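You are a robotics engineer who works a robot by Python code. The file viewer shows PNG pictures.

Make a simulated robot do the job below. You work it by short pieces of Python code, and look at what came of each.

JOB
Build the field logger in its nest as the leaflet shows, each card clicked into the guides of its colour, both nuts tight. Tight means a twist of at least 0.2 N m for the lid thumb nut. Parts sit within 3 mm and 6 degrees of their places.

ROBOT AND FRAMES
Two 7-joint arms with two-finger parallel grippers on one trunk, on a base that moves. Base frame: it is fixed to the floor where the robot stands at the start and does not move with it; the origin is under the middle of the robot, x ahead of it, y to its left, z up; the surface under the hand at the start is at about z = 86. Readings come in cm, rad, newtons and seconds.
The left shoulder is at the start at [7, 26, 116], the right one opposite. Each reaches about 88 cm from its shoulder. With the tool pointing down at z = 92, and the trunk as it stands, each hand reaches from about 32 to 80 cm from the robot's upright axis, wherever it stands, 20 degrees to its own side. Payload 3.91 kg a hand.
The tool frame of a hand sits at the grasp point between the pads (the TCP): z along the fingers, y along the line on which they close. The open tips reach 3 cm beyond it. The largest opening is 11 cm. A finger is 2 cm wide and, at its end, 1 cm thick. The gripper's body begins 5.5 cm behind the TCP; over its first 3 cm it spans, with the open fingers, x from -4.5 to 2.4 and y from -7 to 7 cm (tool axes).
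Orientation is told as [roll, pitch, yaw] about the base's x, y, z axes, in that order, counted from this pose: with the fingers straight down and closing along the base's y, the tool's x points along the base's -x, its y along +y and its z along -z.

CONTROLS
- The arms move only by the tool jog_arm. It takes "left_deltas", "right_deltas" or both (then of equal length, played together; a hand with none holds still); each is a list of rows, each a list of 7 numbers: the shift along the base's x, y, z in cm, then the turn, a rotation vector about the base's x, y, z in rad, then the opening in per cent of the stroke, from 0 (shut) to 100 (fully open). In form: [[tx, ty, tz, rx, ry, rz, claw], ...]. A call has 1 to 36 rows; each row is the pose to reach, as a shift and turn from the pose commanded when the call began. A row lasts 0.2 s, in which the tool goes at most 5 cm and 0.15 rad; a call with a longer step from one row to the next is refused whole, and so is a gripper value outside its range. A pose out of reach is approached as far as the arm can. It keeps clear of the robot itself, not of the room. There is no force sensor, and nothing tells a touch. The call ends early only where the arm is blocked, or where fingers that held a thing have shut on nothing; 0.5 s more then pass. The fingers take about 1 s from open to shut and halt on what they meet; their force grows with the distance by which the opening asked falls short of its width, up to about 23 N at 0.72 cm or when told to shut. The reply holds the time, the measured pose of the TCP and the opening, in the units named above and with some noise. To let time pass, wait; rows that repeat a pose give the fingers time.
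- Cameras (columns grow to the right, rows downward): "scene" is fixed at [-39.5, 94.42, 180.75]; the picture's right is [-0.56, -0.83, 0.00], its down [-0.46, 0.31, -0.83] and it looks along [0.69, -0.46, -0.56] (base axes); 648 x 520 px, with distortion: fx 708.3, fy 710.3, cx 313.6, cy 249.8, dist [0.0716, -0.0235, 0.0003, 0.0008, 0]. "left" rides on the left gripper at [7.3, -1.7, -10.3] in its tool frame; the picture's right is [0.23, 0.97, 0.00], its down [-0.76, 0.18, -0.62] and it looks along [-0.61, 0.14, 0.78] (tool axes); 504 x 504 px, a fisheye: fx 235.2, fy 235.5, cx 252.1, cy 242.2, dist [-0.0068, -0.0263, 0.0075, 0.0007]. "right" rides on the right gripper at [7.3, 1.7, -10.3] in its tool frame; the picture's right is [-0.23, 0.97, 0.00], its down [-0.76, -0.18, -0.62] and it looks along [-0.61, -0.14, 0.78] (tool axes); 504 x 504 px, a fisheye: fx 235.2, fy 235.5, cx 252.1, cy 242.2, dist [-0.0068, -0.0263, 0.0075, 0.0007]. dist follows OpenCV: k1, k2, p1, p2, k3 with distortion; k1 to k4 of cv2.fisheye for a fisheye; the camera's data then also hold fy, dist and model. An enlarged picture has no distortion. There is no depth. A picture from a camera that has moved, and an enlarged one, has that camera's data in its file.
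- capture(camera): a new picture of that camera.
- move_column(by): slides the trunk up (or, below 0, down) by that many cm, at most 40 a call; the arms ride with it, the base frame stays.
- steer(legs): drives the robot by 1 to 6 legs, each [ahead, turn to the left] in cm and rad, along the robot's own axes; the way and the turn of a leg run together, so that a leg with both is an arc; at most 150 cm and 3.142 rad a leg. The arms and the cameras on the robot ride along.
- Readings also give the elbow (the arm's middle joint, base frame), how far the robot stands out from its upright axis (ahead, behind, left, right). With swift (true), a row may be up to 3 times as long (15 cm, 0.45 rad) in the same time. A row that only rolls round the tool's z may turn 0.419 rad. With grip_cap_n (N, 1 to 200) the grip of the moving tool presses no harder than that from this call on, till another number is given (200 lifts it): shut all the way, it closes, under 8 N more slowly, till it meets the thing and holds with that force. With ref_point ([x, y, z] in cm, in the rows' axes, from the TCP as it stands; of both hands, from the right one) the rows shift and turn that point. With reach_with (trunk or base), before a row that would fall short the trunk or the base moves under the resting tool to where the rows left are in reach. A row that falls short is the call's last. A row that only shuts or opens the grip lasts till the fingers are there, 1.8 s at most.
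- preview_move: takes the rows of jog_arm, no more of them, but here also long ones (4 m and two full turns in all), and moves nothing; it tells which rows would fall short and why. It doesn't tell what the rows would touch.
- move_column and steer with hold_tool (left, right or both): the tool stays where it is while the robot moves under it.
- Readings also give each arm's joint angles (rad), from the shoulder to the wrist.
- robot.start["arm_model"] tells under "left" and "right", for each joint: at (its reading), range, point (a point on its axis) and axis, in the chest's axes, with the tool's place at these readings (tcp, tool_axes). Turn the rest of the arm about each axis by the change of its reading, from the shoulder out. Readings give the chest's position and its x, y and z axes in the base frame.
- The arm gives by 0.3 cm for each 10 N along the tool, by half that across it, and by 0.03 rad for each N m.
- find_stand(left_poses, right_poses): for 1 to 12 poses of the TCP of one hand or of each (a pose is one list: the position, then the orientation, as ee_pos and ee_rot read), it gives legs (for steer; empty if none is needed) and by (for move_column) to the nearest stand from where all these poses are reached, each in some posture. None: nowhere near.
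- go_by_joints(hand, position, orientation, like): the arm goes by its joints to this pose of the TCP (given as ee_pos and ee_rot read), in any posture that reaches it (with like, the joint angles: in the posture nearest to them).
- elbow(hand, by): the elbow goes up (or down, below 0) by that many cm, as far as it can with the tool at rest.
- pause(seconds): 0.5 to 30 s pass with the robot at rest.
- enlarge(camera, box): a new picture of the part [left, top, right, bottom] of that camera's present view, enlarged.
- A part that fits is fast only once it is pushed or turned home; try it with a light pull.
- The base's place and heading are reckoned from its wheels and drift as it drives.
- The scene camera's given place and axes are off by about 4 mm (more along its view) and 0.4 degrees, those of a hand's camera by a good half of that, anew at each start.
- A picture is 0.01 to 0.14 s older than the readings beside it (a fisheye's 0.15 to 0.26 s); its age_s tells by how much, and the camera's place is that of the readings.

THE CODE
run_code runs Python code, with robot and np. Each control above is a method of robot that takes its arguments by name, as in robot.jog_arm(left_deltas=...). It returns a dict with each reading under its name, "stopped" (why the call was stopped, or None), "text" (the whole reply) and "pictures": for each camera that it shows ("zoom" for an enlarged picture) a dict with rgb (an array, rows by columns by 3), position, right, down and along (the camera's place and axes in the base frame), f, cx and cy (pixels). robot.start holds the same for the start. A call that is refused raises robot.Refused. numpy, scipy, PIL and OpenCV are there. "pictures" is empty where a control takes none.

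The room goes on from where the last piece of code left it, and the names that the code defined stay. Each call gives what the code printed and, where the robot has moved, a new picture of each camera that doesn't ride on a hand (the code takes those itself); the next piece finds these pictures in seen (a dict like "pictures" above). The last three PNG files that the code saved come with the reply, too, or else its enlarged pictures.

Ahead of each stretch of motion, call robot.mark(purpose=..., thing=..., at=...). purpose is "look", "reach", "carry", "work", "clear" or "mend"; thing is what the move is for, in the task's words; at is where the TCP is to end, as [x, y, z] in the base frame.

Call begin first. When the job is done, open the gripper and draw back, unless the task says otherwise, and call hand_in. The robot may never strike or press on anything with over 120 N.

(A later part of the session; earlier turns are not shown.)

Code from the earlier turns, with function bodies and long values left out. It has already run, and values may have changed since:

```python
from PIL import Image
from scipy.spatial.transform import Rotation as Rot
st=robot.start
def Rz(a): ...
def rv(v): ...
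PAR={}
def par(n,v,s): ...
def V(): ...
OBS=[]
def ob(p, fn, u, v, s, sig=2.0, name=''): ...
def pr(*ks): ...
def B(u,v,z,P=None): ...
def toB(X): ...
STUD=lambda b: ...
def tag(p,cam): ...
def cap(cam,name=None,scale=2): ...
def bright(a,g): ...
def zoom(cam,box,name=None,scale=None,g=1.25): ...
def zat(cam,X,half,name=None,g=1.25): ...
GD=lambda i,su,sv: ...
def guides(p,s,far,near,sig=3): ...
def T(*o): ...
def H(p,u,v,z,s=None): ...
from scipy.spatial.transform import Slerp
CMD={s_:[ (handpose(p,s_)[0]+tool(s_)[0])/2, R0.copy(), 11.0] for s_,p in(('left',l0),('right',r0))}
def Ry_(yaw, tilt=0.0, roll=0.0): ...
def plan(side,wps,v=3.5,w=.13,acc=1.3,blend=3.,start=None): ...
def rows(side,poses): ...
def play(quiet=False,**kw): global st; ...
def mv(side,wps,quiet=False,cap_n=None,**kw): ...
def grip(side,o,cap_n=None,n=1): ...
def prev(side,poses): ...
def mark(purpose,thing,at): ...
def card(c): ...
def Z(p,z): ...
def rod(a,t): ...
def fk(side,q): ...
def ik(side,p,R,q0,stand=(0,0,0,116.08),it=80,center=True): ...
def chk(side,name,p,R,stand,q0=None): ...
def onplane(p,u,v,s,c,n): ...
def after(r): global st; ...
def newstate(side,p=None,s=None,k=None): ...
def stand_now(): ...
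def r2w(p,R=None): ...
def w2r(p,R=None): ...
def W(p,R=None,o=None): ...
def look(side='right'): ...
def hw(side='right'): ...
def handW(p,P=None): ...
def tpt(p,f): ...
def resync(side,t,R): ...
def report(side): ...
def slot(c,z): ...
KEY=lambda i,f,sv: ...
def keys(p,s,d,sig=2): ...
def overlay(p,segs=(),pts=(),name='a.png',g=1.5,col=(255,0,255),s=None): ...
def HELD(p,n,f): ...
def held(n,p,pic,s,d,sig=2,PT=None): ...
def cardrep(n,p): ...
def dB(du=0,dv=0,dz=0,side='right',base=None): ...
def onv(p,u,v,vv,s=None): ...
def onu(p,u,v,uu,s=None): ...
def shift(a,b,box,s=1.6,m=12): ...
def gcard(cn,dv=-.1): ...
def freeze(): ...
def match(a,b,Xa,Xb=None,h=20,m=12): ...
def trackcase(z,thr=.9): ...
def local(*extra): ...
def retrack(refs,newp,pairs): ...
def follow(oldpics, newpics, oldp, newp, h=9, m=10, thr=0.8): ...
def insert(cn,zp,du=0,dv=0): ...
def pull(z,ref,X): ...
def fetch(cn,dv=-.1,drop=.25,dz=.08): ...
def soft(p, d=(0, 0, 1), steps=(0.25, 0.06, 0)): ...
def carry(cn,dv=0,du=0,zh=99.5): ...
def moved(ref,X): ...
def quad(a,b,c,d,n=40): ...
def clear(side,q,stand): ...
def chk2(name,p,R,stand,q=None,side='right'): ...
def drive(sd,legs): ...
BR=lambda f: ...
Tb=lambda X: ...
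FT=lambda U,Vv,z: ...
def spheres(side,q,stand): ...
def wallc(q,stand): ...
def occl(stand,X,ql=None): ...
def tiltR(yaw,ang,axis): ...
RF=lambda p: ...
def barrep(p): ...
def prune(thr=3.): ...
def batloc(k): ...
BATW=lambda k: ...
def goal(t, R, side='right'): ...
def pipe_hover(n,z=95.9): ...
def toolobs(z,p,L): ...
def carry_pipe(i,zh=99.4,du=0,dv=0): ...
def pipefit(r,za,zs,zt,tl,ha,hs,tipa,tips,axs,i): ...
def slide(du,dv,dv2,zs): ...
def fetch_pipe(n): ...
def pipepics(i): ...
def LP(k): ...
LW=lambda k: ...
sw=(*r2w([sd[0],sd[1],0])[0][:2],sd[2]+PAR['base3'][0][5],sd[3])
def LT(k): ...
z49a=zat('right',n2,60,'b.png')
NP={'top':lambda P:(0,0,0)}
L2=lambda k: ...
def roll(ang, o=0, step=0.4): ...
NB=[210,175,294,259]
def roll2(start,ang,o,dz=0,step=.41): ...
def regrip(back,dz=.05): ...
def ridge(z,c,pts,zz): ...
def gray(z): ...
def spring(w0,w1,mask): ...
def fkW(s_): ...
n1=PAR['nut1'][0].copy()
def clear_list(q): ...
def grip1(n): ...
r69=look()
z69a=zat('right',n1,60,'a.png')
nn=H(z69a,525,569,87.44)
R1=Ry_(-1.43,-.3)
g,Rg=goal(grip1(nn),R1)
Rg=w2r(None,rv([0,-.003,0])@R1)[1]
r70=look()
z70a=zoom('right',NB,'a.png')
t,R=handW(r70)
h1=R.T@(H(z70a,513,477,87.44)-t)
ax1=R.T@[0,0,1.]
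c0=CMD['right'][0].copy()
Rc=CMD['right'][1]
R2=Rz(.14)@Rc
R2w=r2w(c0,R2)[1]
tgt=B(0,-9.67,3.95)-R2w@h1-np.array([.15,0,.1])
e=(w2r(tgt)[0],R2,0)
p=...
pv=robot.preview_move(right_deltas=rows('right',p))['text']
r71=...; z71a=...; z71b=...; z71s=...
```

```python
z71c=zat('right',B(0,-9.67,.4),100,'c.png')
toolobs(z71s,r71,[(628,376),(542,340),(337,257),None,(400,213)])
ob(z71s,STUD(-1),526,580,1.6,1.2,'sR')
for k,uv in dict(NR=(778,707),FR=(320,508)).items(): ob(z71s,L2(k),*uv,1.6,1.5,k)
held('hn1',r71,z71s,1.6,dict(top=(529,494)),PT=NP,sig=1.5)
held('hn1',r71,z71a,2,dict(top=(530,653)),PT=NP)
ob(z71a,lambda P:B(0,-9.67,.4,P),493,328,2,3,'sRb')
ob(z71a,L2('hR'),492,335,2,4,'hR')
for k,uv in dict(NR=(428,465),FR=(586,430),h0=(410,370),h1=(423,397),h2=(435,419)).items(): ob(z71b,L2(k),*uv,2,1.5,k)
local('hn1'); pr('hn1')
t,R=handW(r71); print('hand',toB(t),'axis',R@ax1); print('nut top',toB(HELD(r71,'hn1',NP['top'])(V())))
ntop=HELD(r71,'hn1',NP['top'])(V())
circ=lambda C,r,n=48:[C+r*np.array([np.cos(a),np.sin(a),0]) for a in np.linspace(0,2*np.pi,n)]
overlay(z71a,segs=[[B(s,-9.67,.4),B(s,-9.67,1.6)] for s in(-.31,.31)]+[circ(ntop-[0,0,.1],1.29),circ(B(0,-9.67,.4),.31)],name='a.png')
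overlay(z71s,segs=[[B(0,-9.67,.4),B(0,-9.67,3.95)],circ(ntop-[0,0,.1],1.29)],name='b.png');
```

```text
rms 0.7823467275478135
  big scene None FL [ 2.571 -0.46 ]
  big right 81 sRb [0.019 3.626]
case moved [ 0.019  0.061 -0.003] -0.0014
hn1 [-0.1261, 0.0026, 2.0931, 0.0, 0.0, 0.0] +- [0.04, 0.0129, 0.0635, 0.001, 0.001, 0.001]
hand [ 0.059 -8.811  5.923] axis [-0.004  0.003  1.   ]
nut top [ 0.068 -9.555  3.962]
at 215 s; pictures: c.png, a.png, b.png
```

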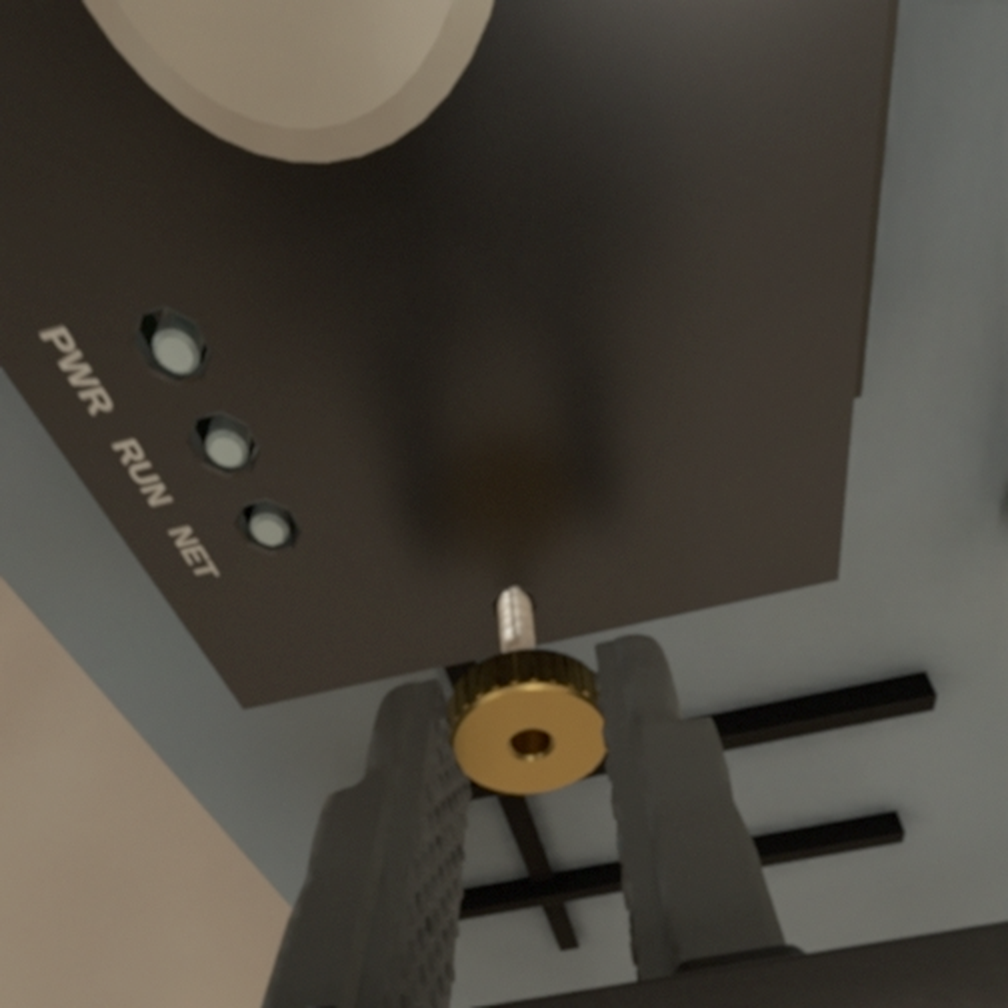

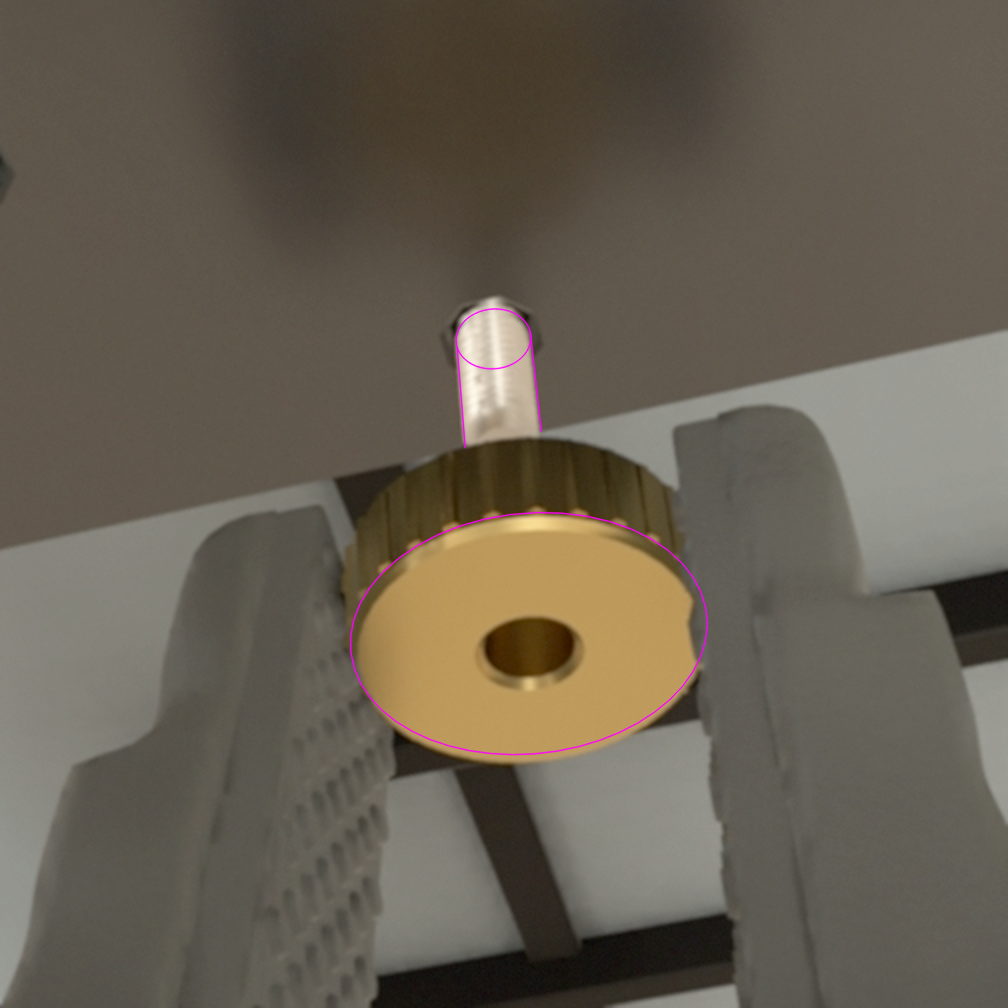

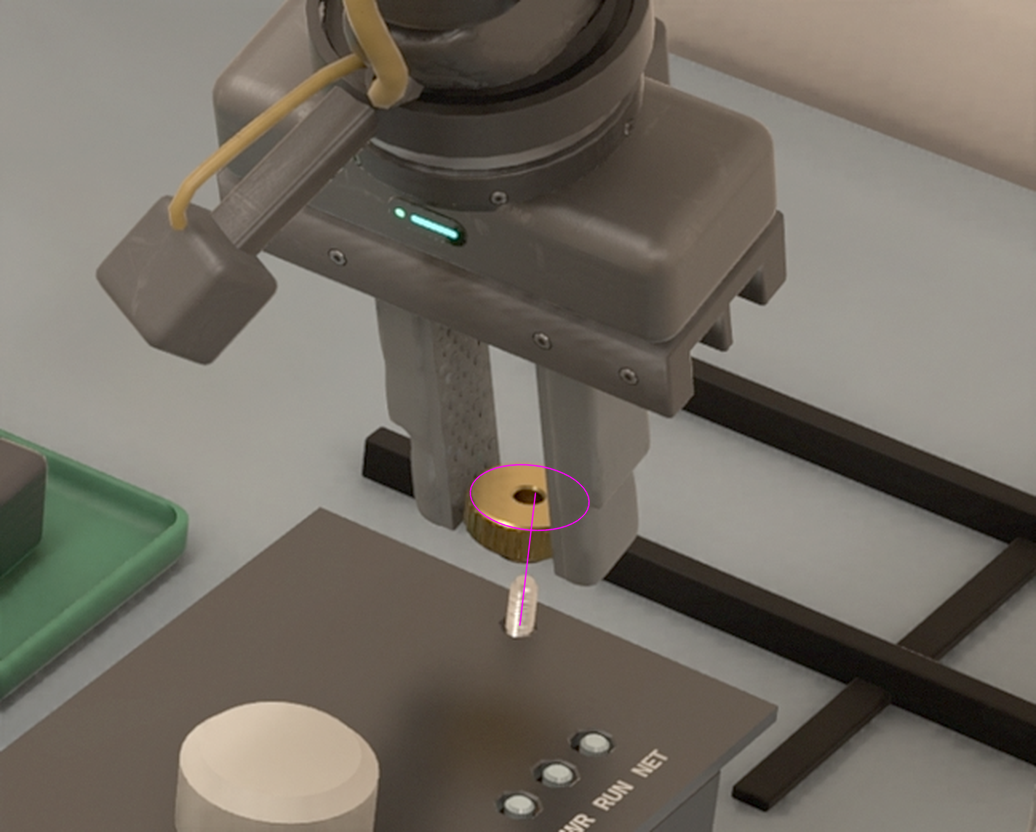

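```python
g=dB(-.068,-.12,0); Rc=CMD['right'][1]
p=[(g+[0,0,-d],Rc,0) for d in(.35,.75,1.1,1.45,1.75,1.9)]
pv=robot.preview_move(right_deltas=rows('right',p))['text']; print(pv)
if pv.startswith('every row'):
    play(right=p)
    r72=look()
    z72s=zat('scene',B(0,-8.5,6.5),54,'a.png')
    z72a=zoom('right',NB,'b.png')
    z72c=zat('right',B(0,-9.67,.4),100,'c.png')
```

```text
every row is in reach
right t=216.9 pos [50.29  5.15 97.05] box [-0.068 -9.198  4.22 ] err [ 0.183 -0.122  0.307] rerr [-0.0035, 0.0008, 0.0047] open 2.42 q [-1.159, 2.443, 0.066, 2.365, -0.695, -0.45, -1.527] elb [59.22, 7.14, 142.58] chest 133.8
at 217 s; pictures: scene, a.png, b.png, c.png
```

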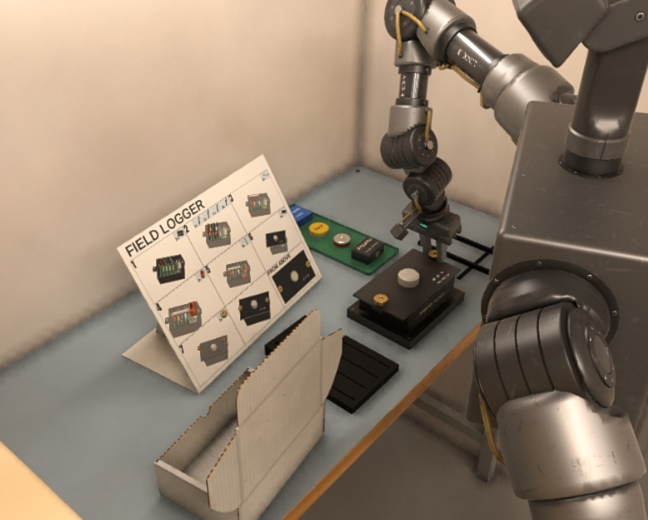

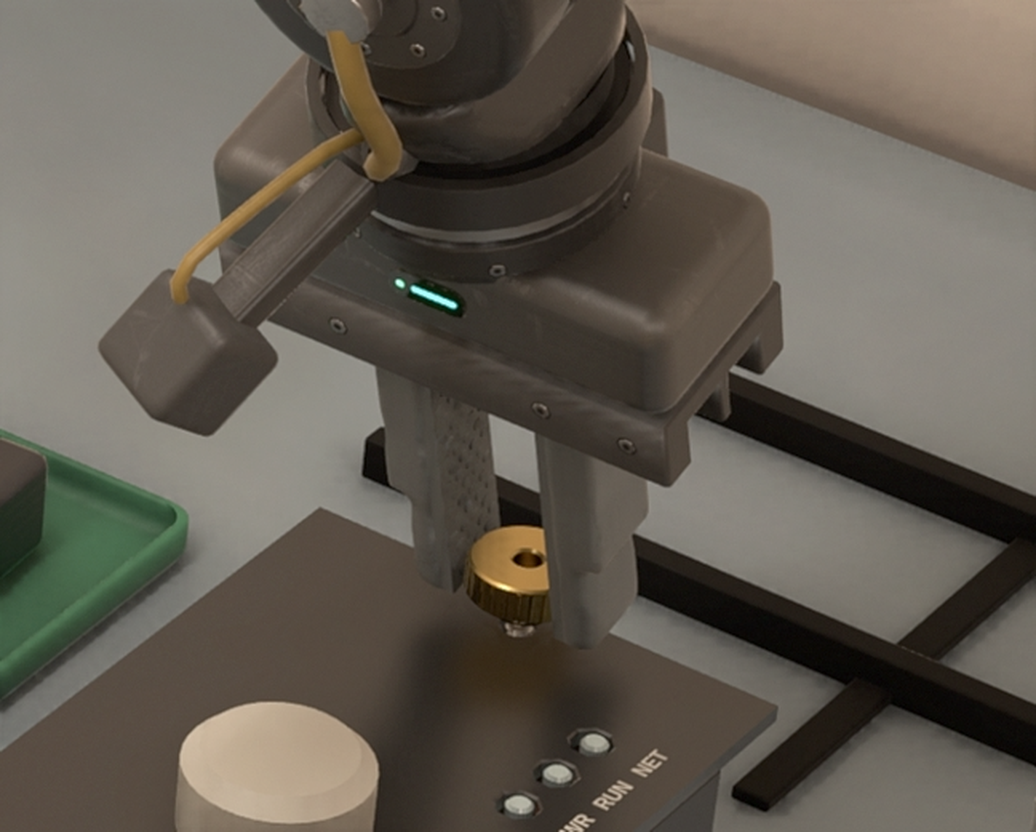

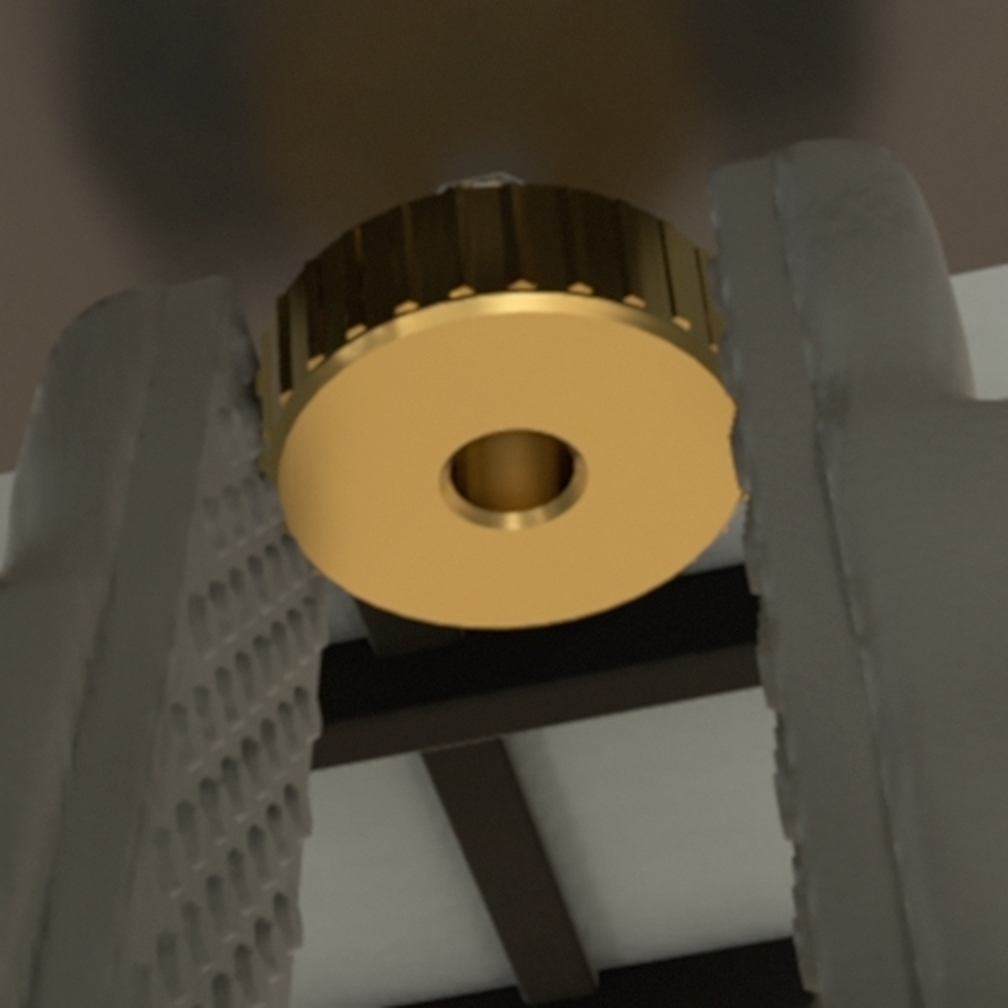

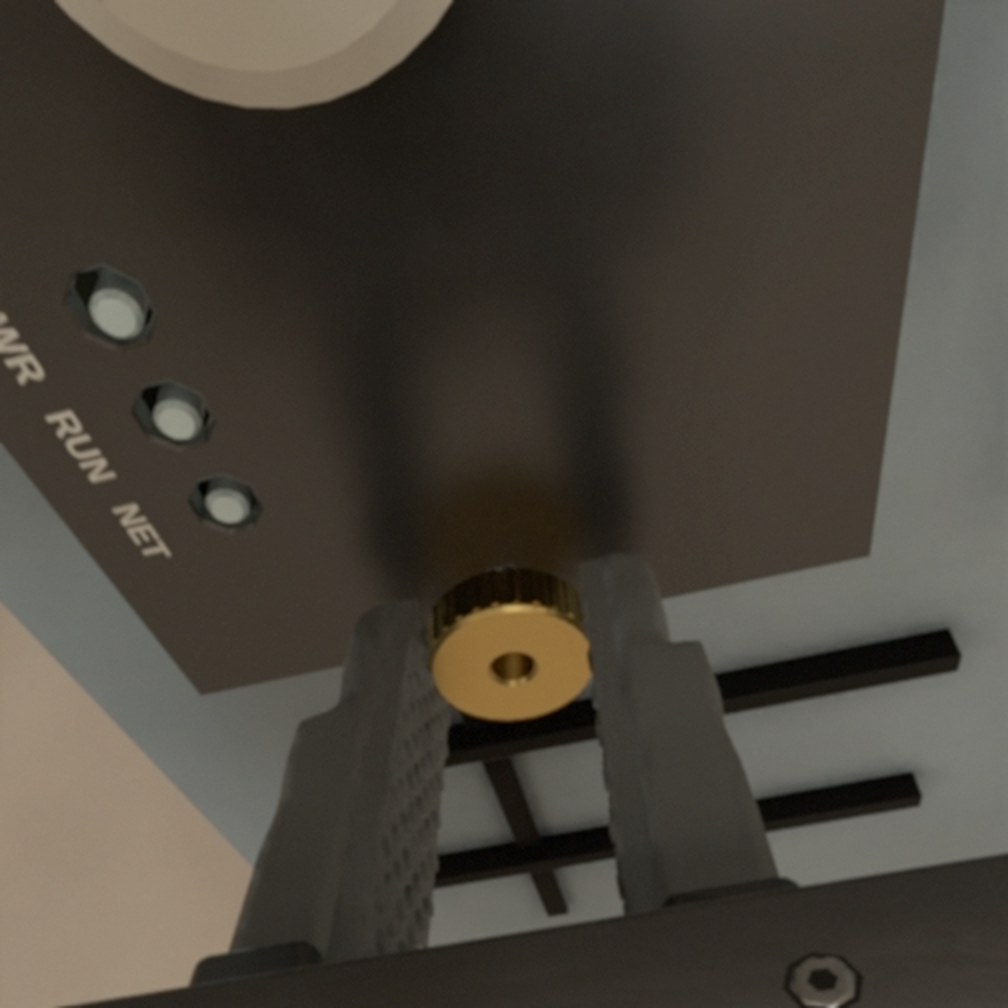

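```python
OBS[:]=[o for o in OBS if o[4]!='sRb']
toolobs(z72s,r72,[(626,446),(541,410),(338,326),None,(400,284)])
held('hn1',r72,z72s,1.6,dict(top=(528,558)),PT=NP,sig=1.5)
held('hn1',r72,z72a,2,dict(top=(513,479)),PT=NP)
for k,uv in dict(NR=(202,694),FR=(870,555),h0=(110,306),h1=(173,415),h2=(226,503)).items(): ob(z72c,L2(k),*uv,2,2,k)
local('hn1'); t,R=handW(r72); print('hand',toB(t),'cmd',toB(r2w(CMD['right'][0])[0]),'nut top',toB(HELD(r72,'hn1',NP['top'])(V())))
q0=np.array(st['right_joint angles']); s_=(*sw[:3],133.85)
for y in(-1.29,-.6,-.3):
    q=q0.copy(); sl=Slerp([0,1],Rot.from_matrix([R,Ry_(y)]))
    for f in np.linspace(0,1,12): q,e_,m_,el=ik('right',t*(1-f)+B(0,-9.67,3.93)*f,sl(f).as_matrix(),q,s_,it=25,center=False)
    print(y,round(e_,2),q.round(2),el.round())
def straighten(y,n=8):
    c0,Rc,_=CMD['right']; g,Rg=goal(B(0,-9.67,3.93),Ry_(y)); g=g+[0,0,.1]
    hh=np.array([0,0,2.45]); P0=c0+Rc@hh; P1=g+Rg@hh; sl=Slerp([0,1],Rot.from_matrix([Rc,Rg]))
    w=np.ones(n); w[0]=.6; w[-1]=.45; a=np.cumsum(w)/w.sum()
    return [(c0.copy(),Rc,3.8)]+[(P0+(P1-P0)*min(1,x)-sl(min(1,x)).as_matrix()@hh,sl(min(1,x)).as_matrix(),3.8) for x in a]
for y in(-.6,-.4,-.25):
    p=straighten(y,9); prev('right',p+roll2(p[-1],-5.5,3.8))
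print(toB(r2w(p[-1][0])[0]),Rot.from_matrix(r2w(p[-1][0],p[-1][1])[1]@Ry_(y).T).as_rotvec())
```

```text
rms 0.6901498218754997
  big scene None FL [ 2.571 -0.46 ]
case moved [ 0.023  0.041 -0.003] -0.0017
hand [-0.02  -8.946  4.128] cmd [-0.21  -9.01   3.913] nut top [-0.01  -9.682  2.184]
-1.29 0.0 [-0.87  2.06 -0.09  2.32 -0.56 -0.34 -1.99] [ 54.  -9. 143.]
-0.6 0.0 [-0.87  2.04 -0.07  2.32 -0.58 -0.34 -2.68] [ 54.  -9. 142.]
-0.3 0.0 [-0.87  2.04 -0.07  2.32 -0.59 -0.34 -2.98] [ 54. -10. 142.]
right hand would fall short: row 21, 22, 23, 24, 25 (row 21: joint 1, 7 at its end (1 is at the shoulder); short by 0.1 cm and 1.553 rad; another posture of the arm reaches the last pose; with reach_with the robot looks for a place from which the rows are in reach)
right hand would fall short: row 21, 22, 23, 24, 25 (row 21: joint 1, 7 at its end (1 is at the shoulder); short by 0.1 cm and 1.728 rad; another posture of the arm reaches the last pose; with reach_with the robot looks for a place from which the rows are in reach)
right hand would fall short: row 22, 23, 24, 25 (row 22: joint 1, 7 at its end (1 is at the shoulder); short by 0.1 cm and 1.518 rad; another posture of the arm reaches the last pose; with reach_with the robot looks for a place from which the rows are in reach)
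[-0.19  -9.733  3.815] [ 0.002  0.003 -0.005]
at 217 s; pictures: scene
```

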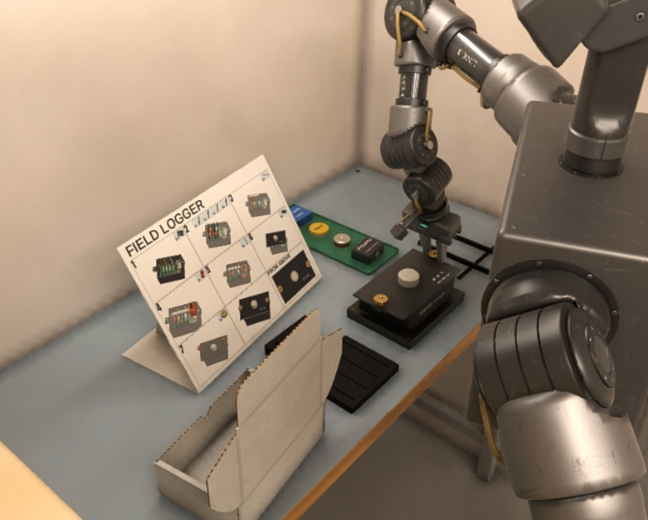

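```python
def rowsU(side,poses):
    r=np.array(rows(side,poses)); last=np.zeros(3)
    for x in r:
        v=x[3:6].copy(); n=np.linalg.norm(v)
        if n>1e-6:
            alt=v*(1-2*np.pi/n)
            if np.linalg.norm(alt-last)<np.linalg.norm(v-last): x[3:6]=alt
        last=x[3:6].copy()
    return r.tolist()
for y in(-.6,-.4,-.2,0):
    p=straighten(y,10); print(y,robot.preview_move(right_deltas=rowsU('right',p+roll2(p[-1],-5.5,3.8)))['text'])
```

```text
-0.6 every row is in reach
-0.4 every row is in reach
-0.2 right hand would fall short: row 11 (row 11: joint 7 at its end (1 is at the shoulder); short by 0.1 cm and 0.052 rad; another posture of the arm reaches the last pose; with reach_with the robot looks for a place from which the rows are in reach)
0 right hand would fall short: row 10, 11, 12 (row 10: joint 1, 7 at its end (1 is at the shoulder); short by 0.2 cm and 0.14 rad; another posture of the arm reaches the last pose; with reach_with the robot looks for a place from which the rows are in reach)
at 217 s; pictures: scene
```

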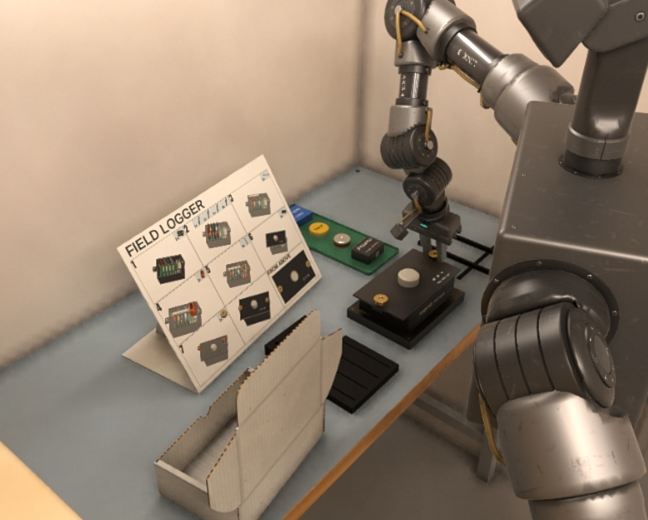

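```python
p=straighten(-.55,7)
mark('reach','thumb nut',p[-1][0])
play(right=p)
r73=look()
z73s=zat('scene',B(0,-8.5,6.5),54,'a.png')
z73a=zoom('right',NB,'b.png'); print(st['right joints allow a turn about the tool\'s z of'])
```

```text
right t=219.4 pos [50.33  4.67 96.65] box [-0.166 -9.65   3.82 ] err [0.    0.087 0.005] rerr [0.0073, 0.0063, 0.0045] open 3.83 q [-0.853, 1.97, -0.026, 2.318, -0.661, -0.332, -2.744] elb [54.23, -10.39, 141.38] chest 133.84
[5.585, -0.175]
at 219 s; pictures: scene, a.png, b.png
```

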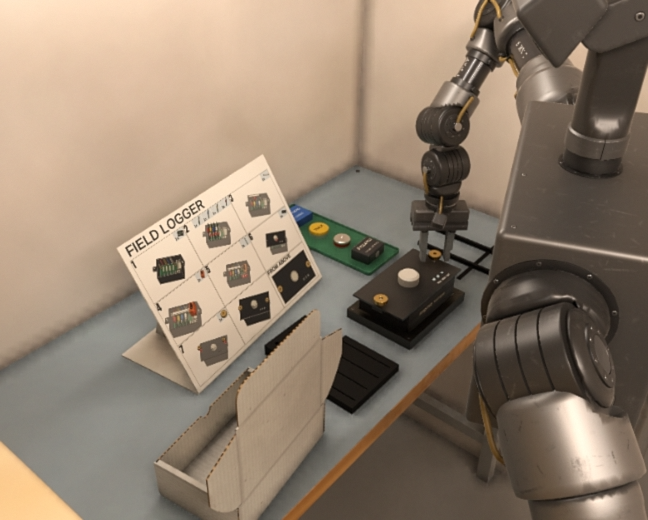

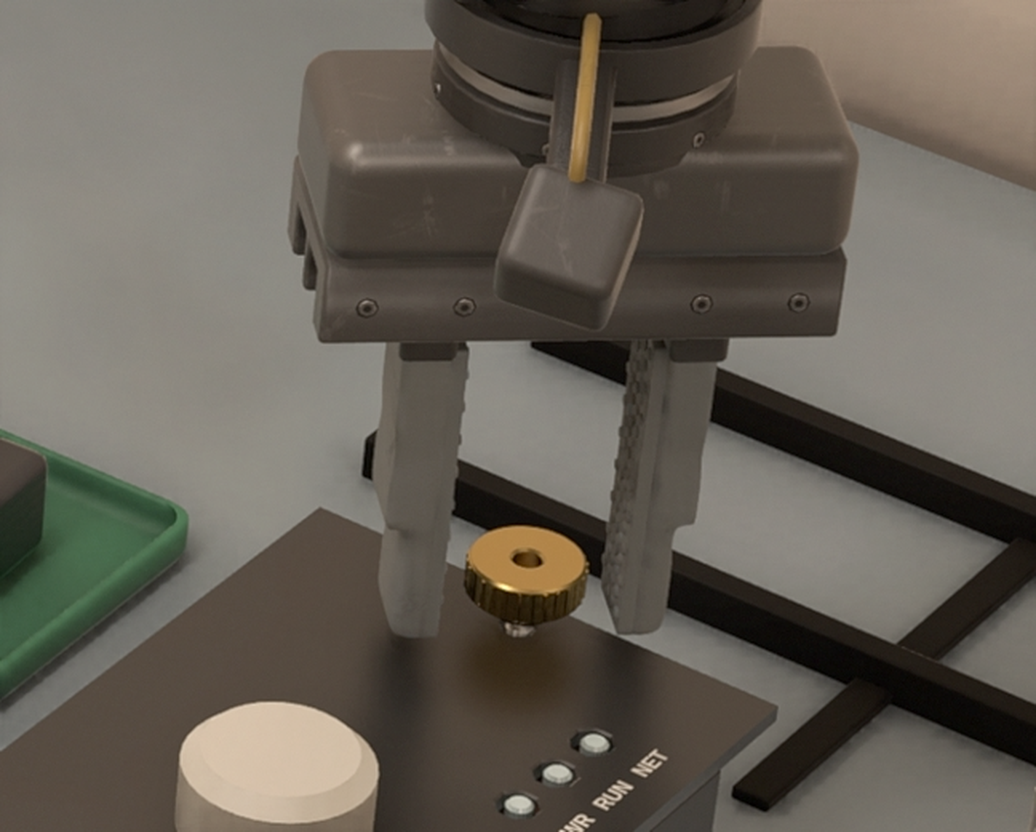

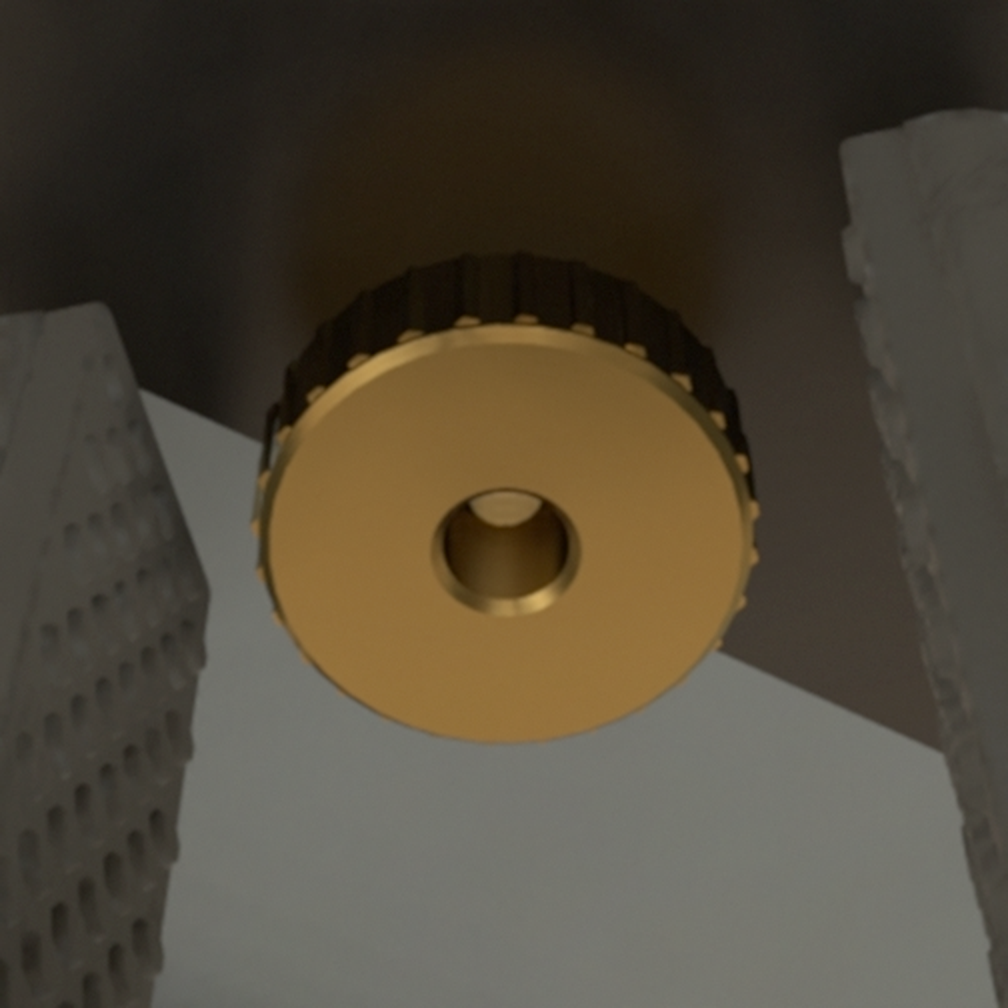

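```python
toolobs(z73s,r73,[(799,302),(702,304),(464,307),(367,308),None])
par('n1s',B(0,-9.67,2.185),[.02,.02,.03])
ob(z73s,'n1s',527,558,1.6,1.5); ob(z73a,'n1s',506,552,2,3)
local('n1s'); t,R=handW(r73); print('hand',toB(t),'pad',toB(t+R[:,2]*2.3),R.T@(PAR['n1s'][0]-t),Rot.from_matrix(R@Ry_(-.55).T).as_rotvec().round(4).tolist(), z73a['age_s'],z73s['age_s'])
print(Rot.from_matrix(r2w(*CMD['right'][:2])[1]@Ry_(-.55).T).as_rotvec().round(4).tolist())
```

```text
rms 0.6813803690471786
  big scene None FL [ 2.571 -0.46 ]
case moved [ 0.023  0.041 -0.003] -0.0017
hand [-0.111 -9.43   3.887] pad [-0.123 -9.405  1.587] [-0.291 -0.081  1.682] [0.009, 0.0079, -0.0013] 0.202 0.103
[0.0024, 0.0024, -0.0051]
at 219 s; pictures: none, as the robot has not moved
```

```python
g=dB(.08,-.17,.03); Rc=rv([-.003,-.003,0])@CMD['right'][1]
play(right=[(g,Rc,3.8),(g,Rc,0)])
r74=look()
z74s=zat('scene',B(0,-8.5,6.5),54,'a.png')
z74a=zoom('right',NB,'b.png')
```

```text
right t=220.1 pos [50.62  4.52 96.83] box [ 0.07  -9.876  4.   ] err [0.165 0.077 0.155] rerr [0.0027, -0.0013, 0.0015] open 2.51 q [-0.845, 1.972, -0.033, 2.316, -0.667, -0.335, -2.742] elb [53.96, -10.3, 141.37] chest 133.83
at 220 s; pictures: scene, a.png, b.png
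```

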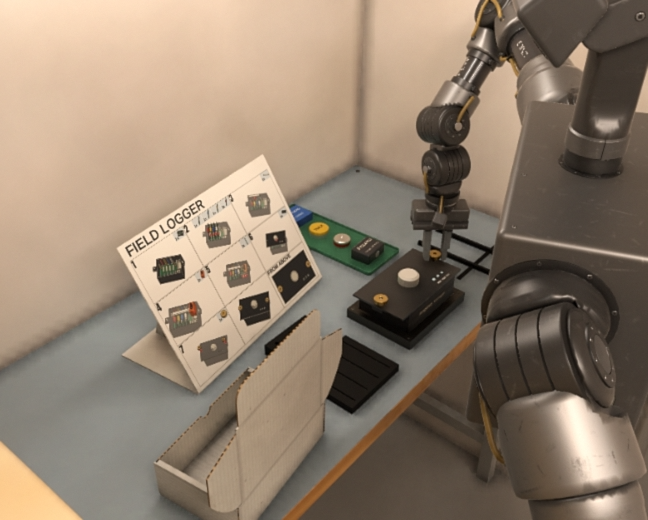

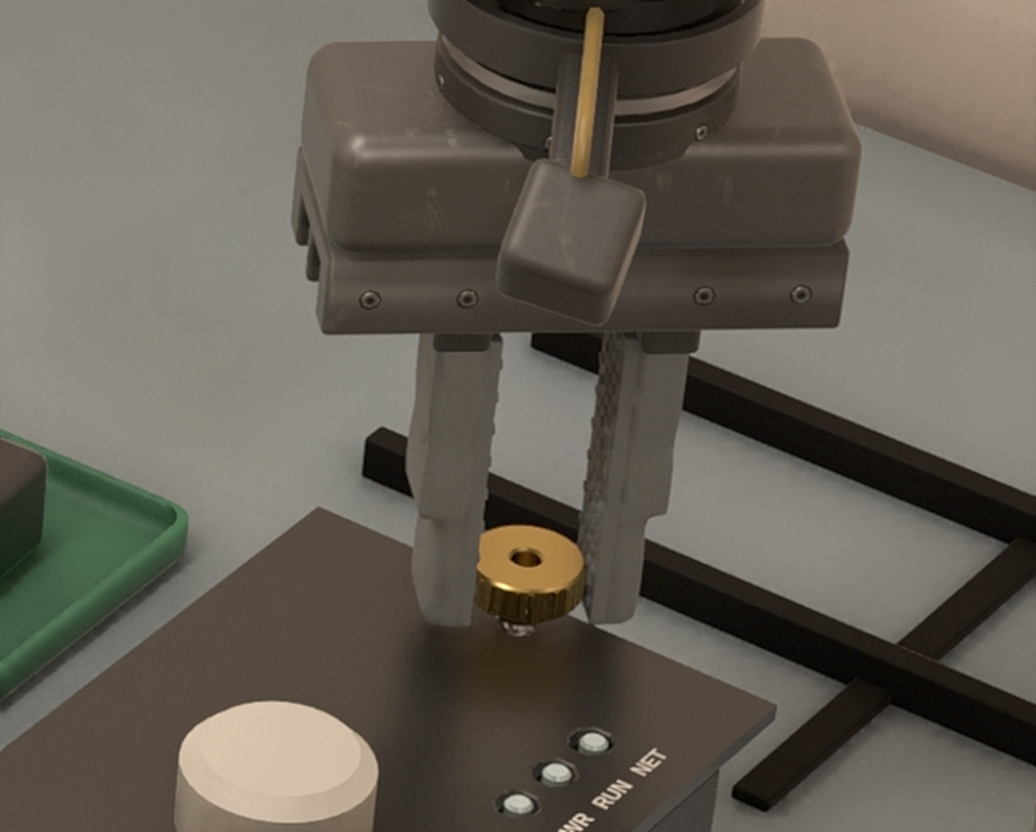

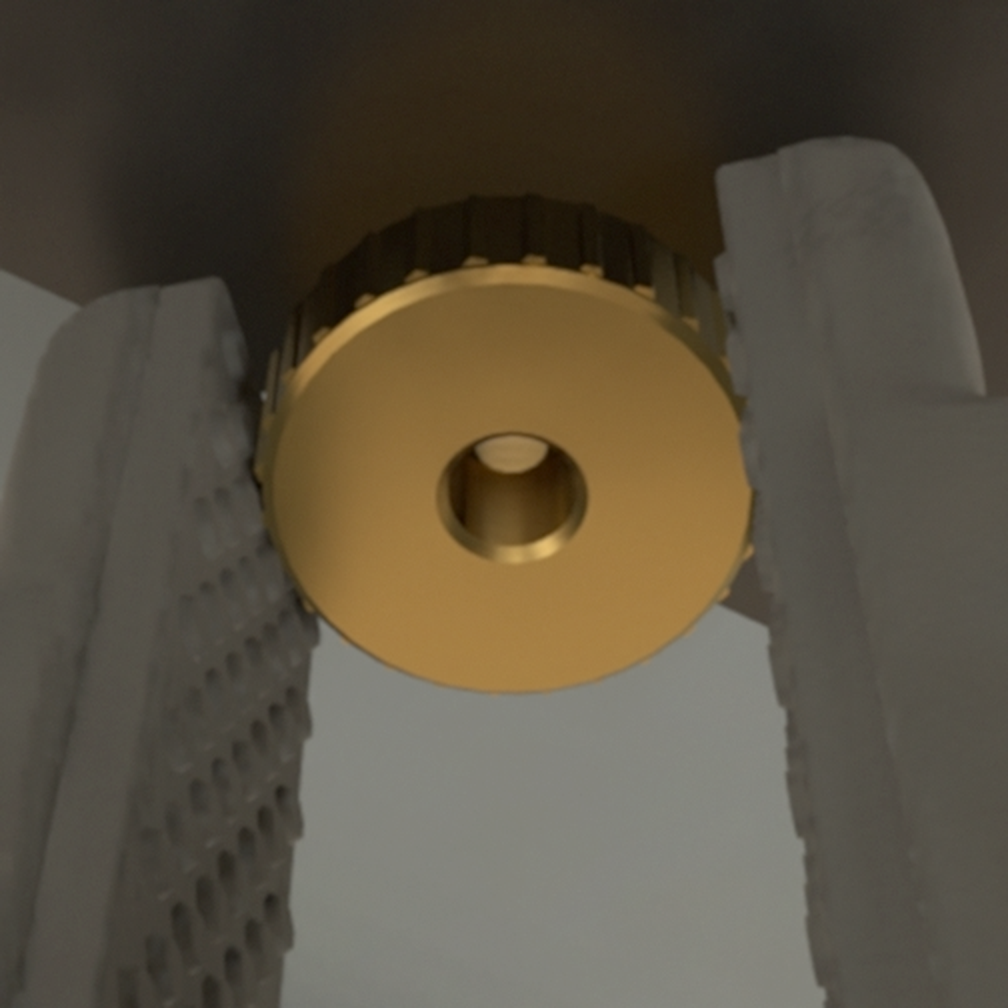

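```python
mark('work','thumb nut',CMD['right'][0]-[0,0,.4])
c=CMD['right']; s0_=(c[0]-c[1][:,1]*.05-[0,0,.1],c[1],0)
play(right=roll2(s0_,-5.5,0,-.06)); TURN=5.5
r75=look()
z75s=zat('scene',B(0,-8.5,6.5),54,'a.png')
z75a=zoom('right',NB,'b.png'); print(st['right joints allow a turn about the tool\'s z of'])
```

```text
right t=223.6 pos [50.59  4.4  96.77] box [ 0.007 -9.983  3.94 ] err [ 0.161 -0.     0.255] rerr [-0.0017, 0.0071, 0.0043] open 2.51 q [-0.85, 1.981, -0.038, 2.311, -0.658, -0.328, 2.754] elb [54.02, -10.72, 141.52] chest 133.84
[0.175, -5.76]
at 224 s; pictures: scene, a.png, b.png
```

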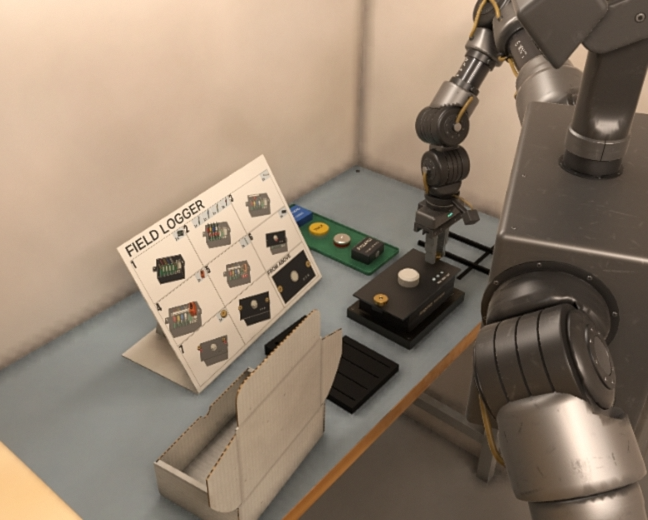

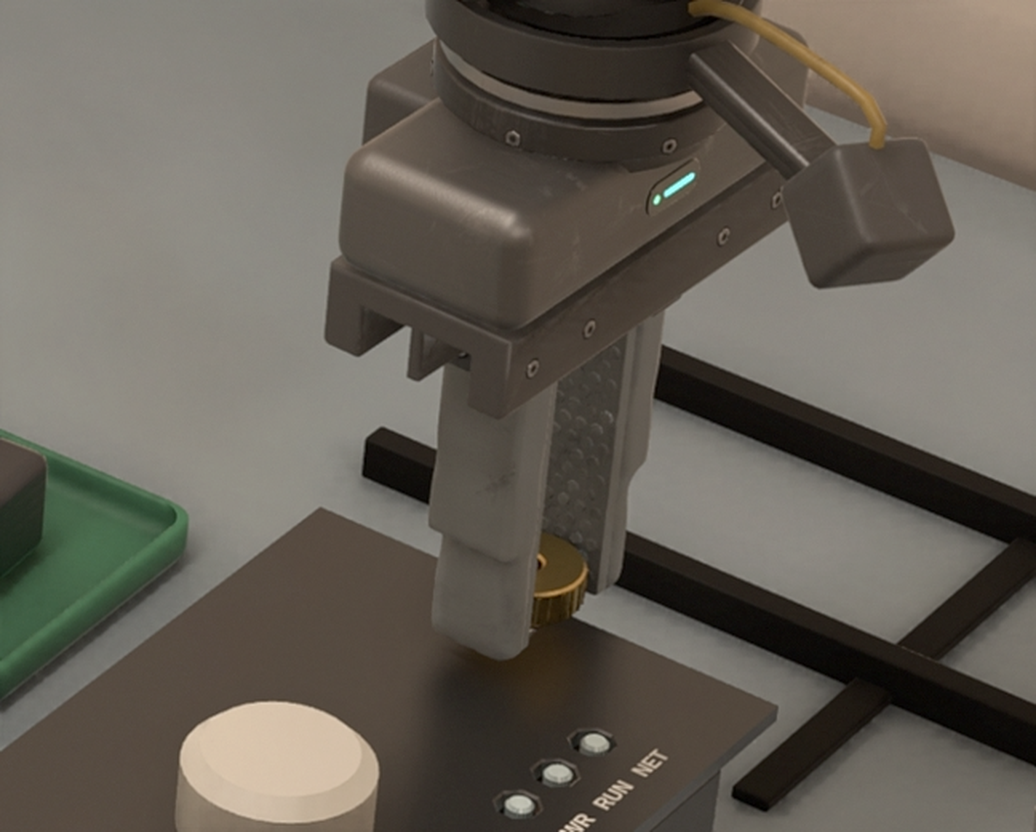

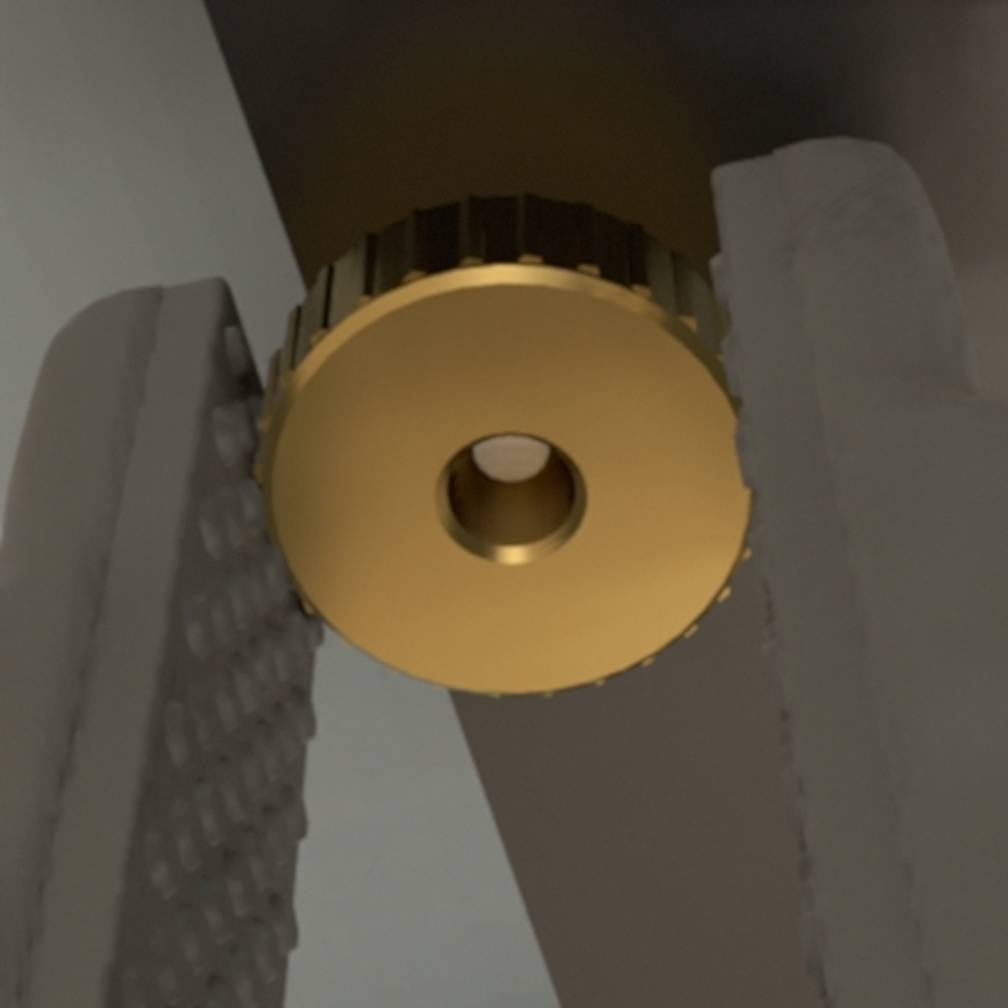

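```python
ims=[]
for i in range(3):
    p=regrip(5.55,.04 if i==0 else 0); p+=roll2(p[-1],-5.55,0,-.09)
    play(right=p); TURN+=5.55
    r_=look(); ims.append(bright(zoom('right',NB)['rgb'],1.25))
    if st['stopped']: break
r76=r_
Image.fromarray(np.hstack(ims)).save('a.png')
z76s=zat('scene',B(0,-8.5,6.5),54,'b.png'); z76a=zoom('right',NB,'c.png'); print(TURN)
```

```text
right t=231.8 pos [50.61  4.45 96.52] box [ 0.041 -9.94   3.69 ] err [0.181 0.05  0.055] rerr [-0.0008, 0.0032, 0.0053] open 2.44 q [-0.862, 1.974, -0.03, 2.311, -0.66, -0.34, 2.751] elb [53.89, -10.57, 140.82] chest 134.01
right t=239.5 pos [50.63  4.47 96.47] box [ 0.066 -9.927  3.64 ] err [0.201 0.07  0.095] rerr [0.0026, -0.0022, 0.0013] open 2.5 q [-0.855, 1.974, -0.037, 2.314, -0.654, -0.346, 2.752] elb [53.89, -10.57, 140.82] chest 134.0
right t=247.4 pos [50.66  4.32 96.46] box [  0.052 -10.079   3.63 ] err [ 0.231 -0.08   0.175] rerr [-0.0025, 0.0018, 0.0043] open 2.42 q [-0.871, 1.986, -0.035, 2.311, -0.644, -0.342, 2.756] elb [54.13, -9.93, 141.31] chest 133.88
22.150000000000002
at 247 s; pictures: scene, a.png, b.png, c.png
```

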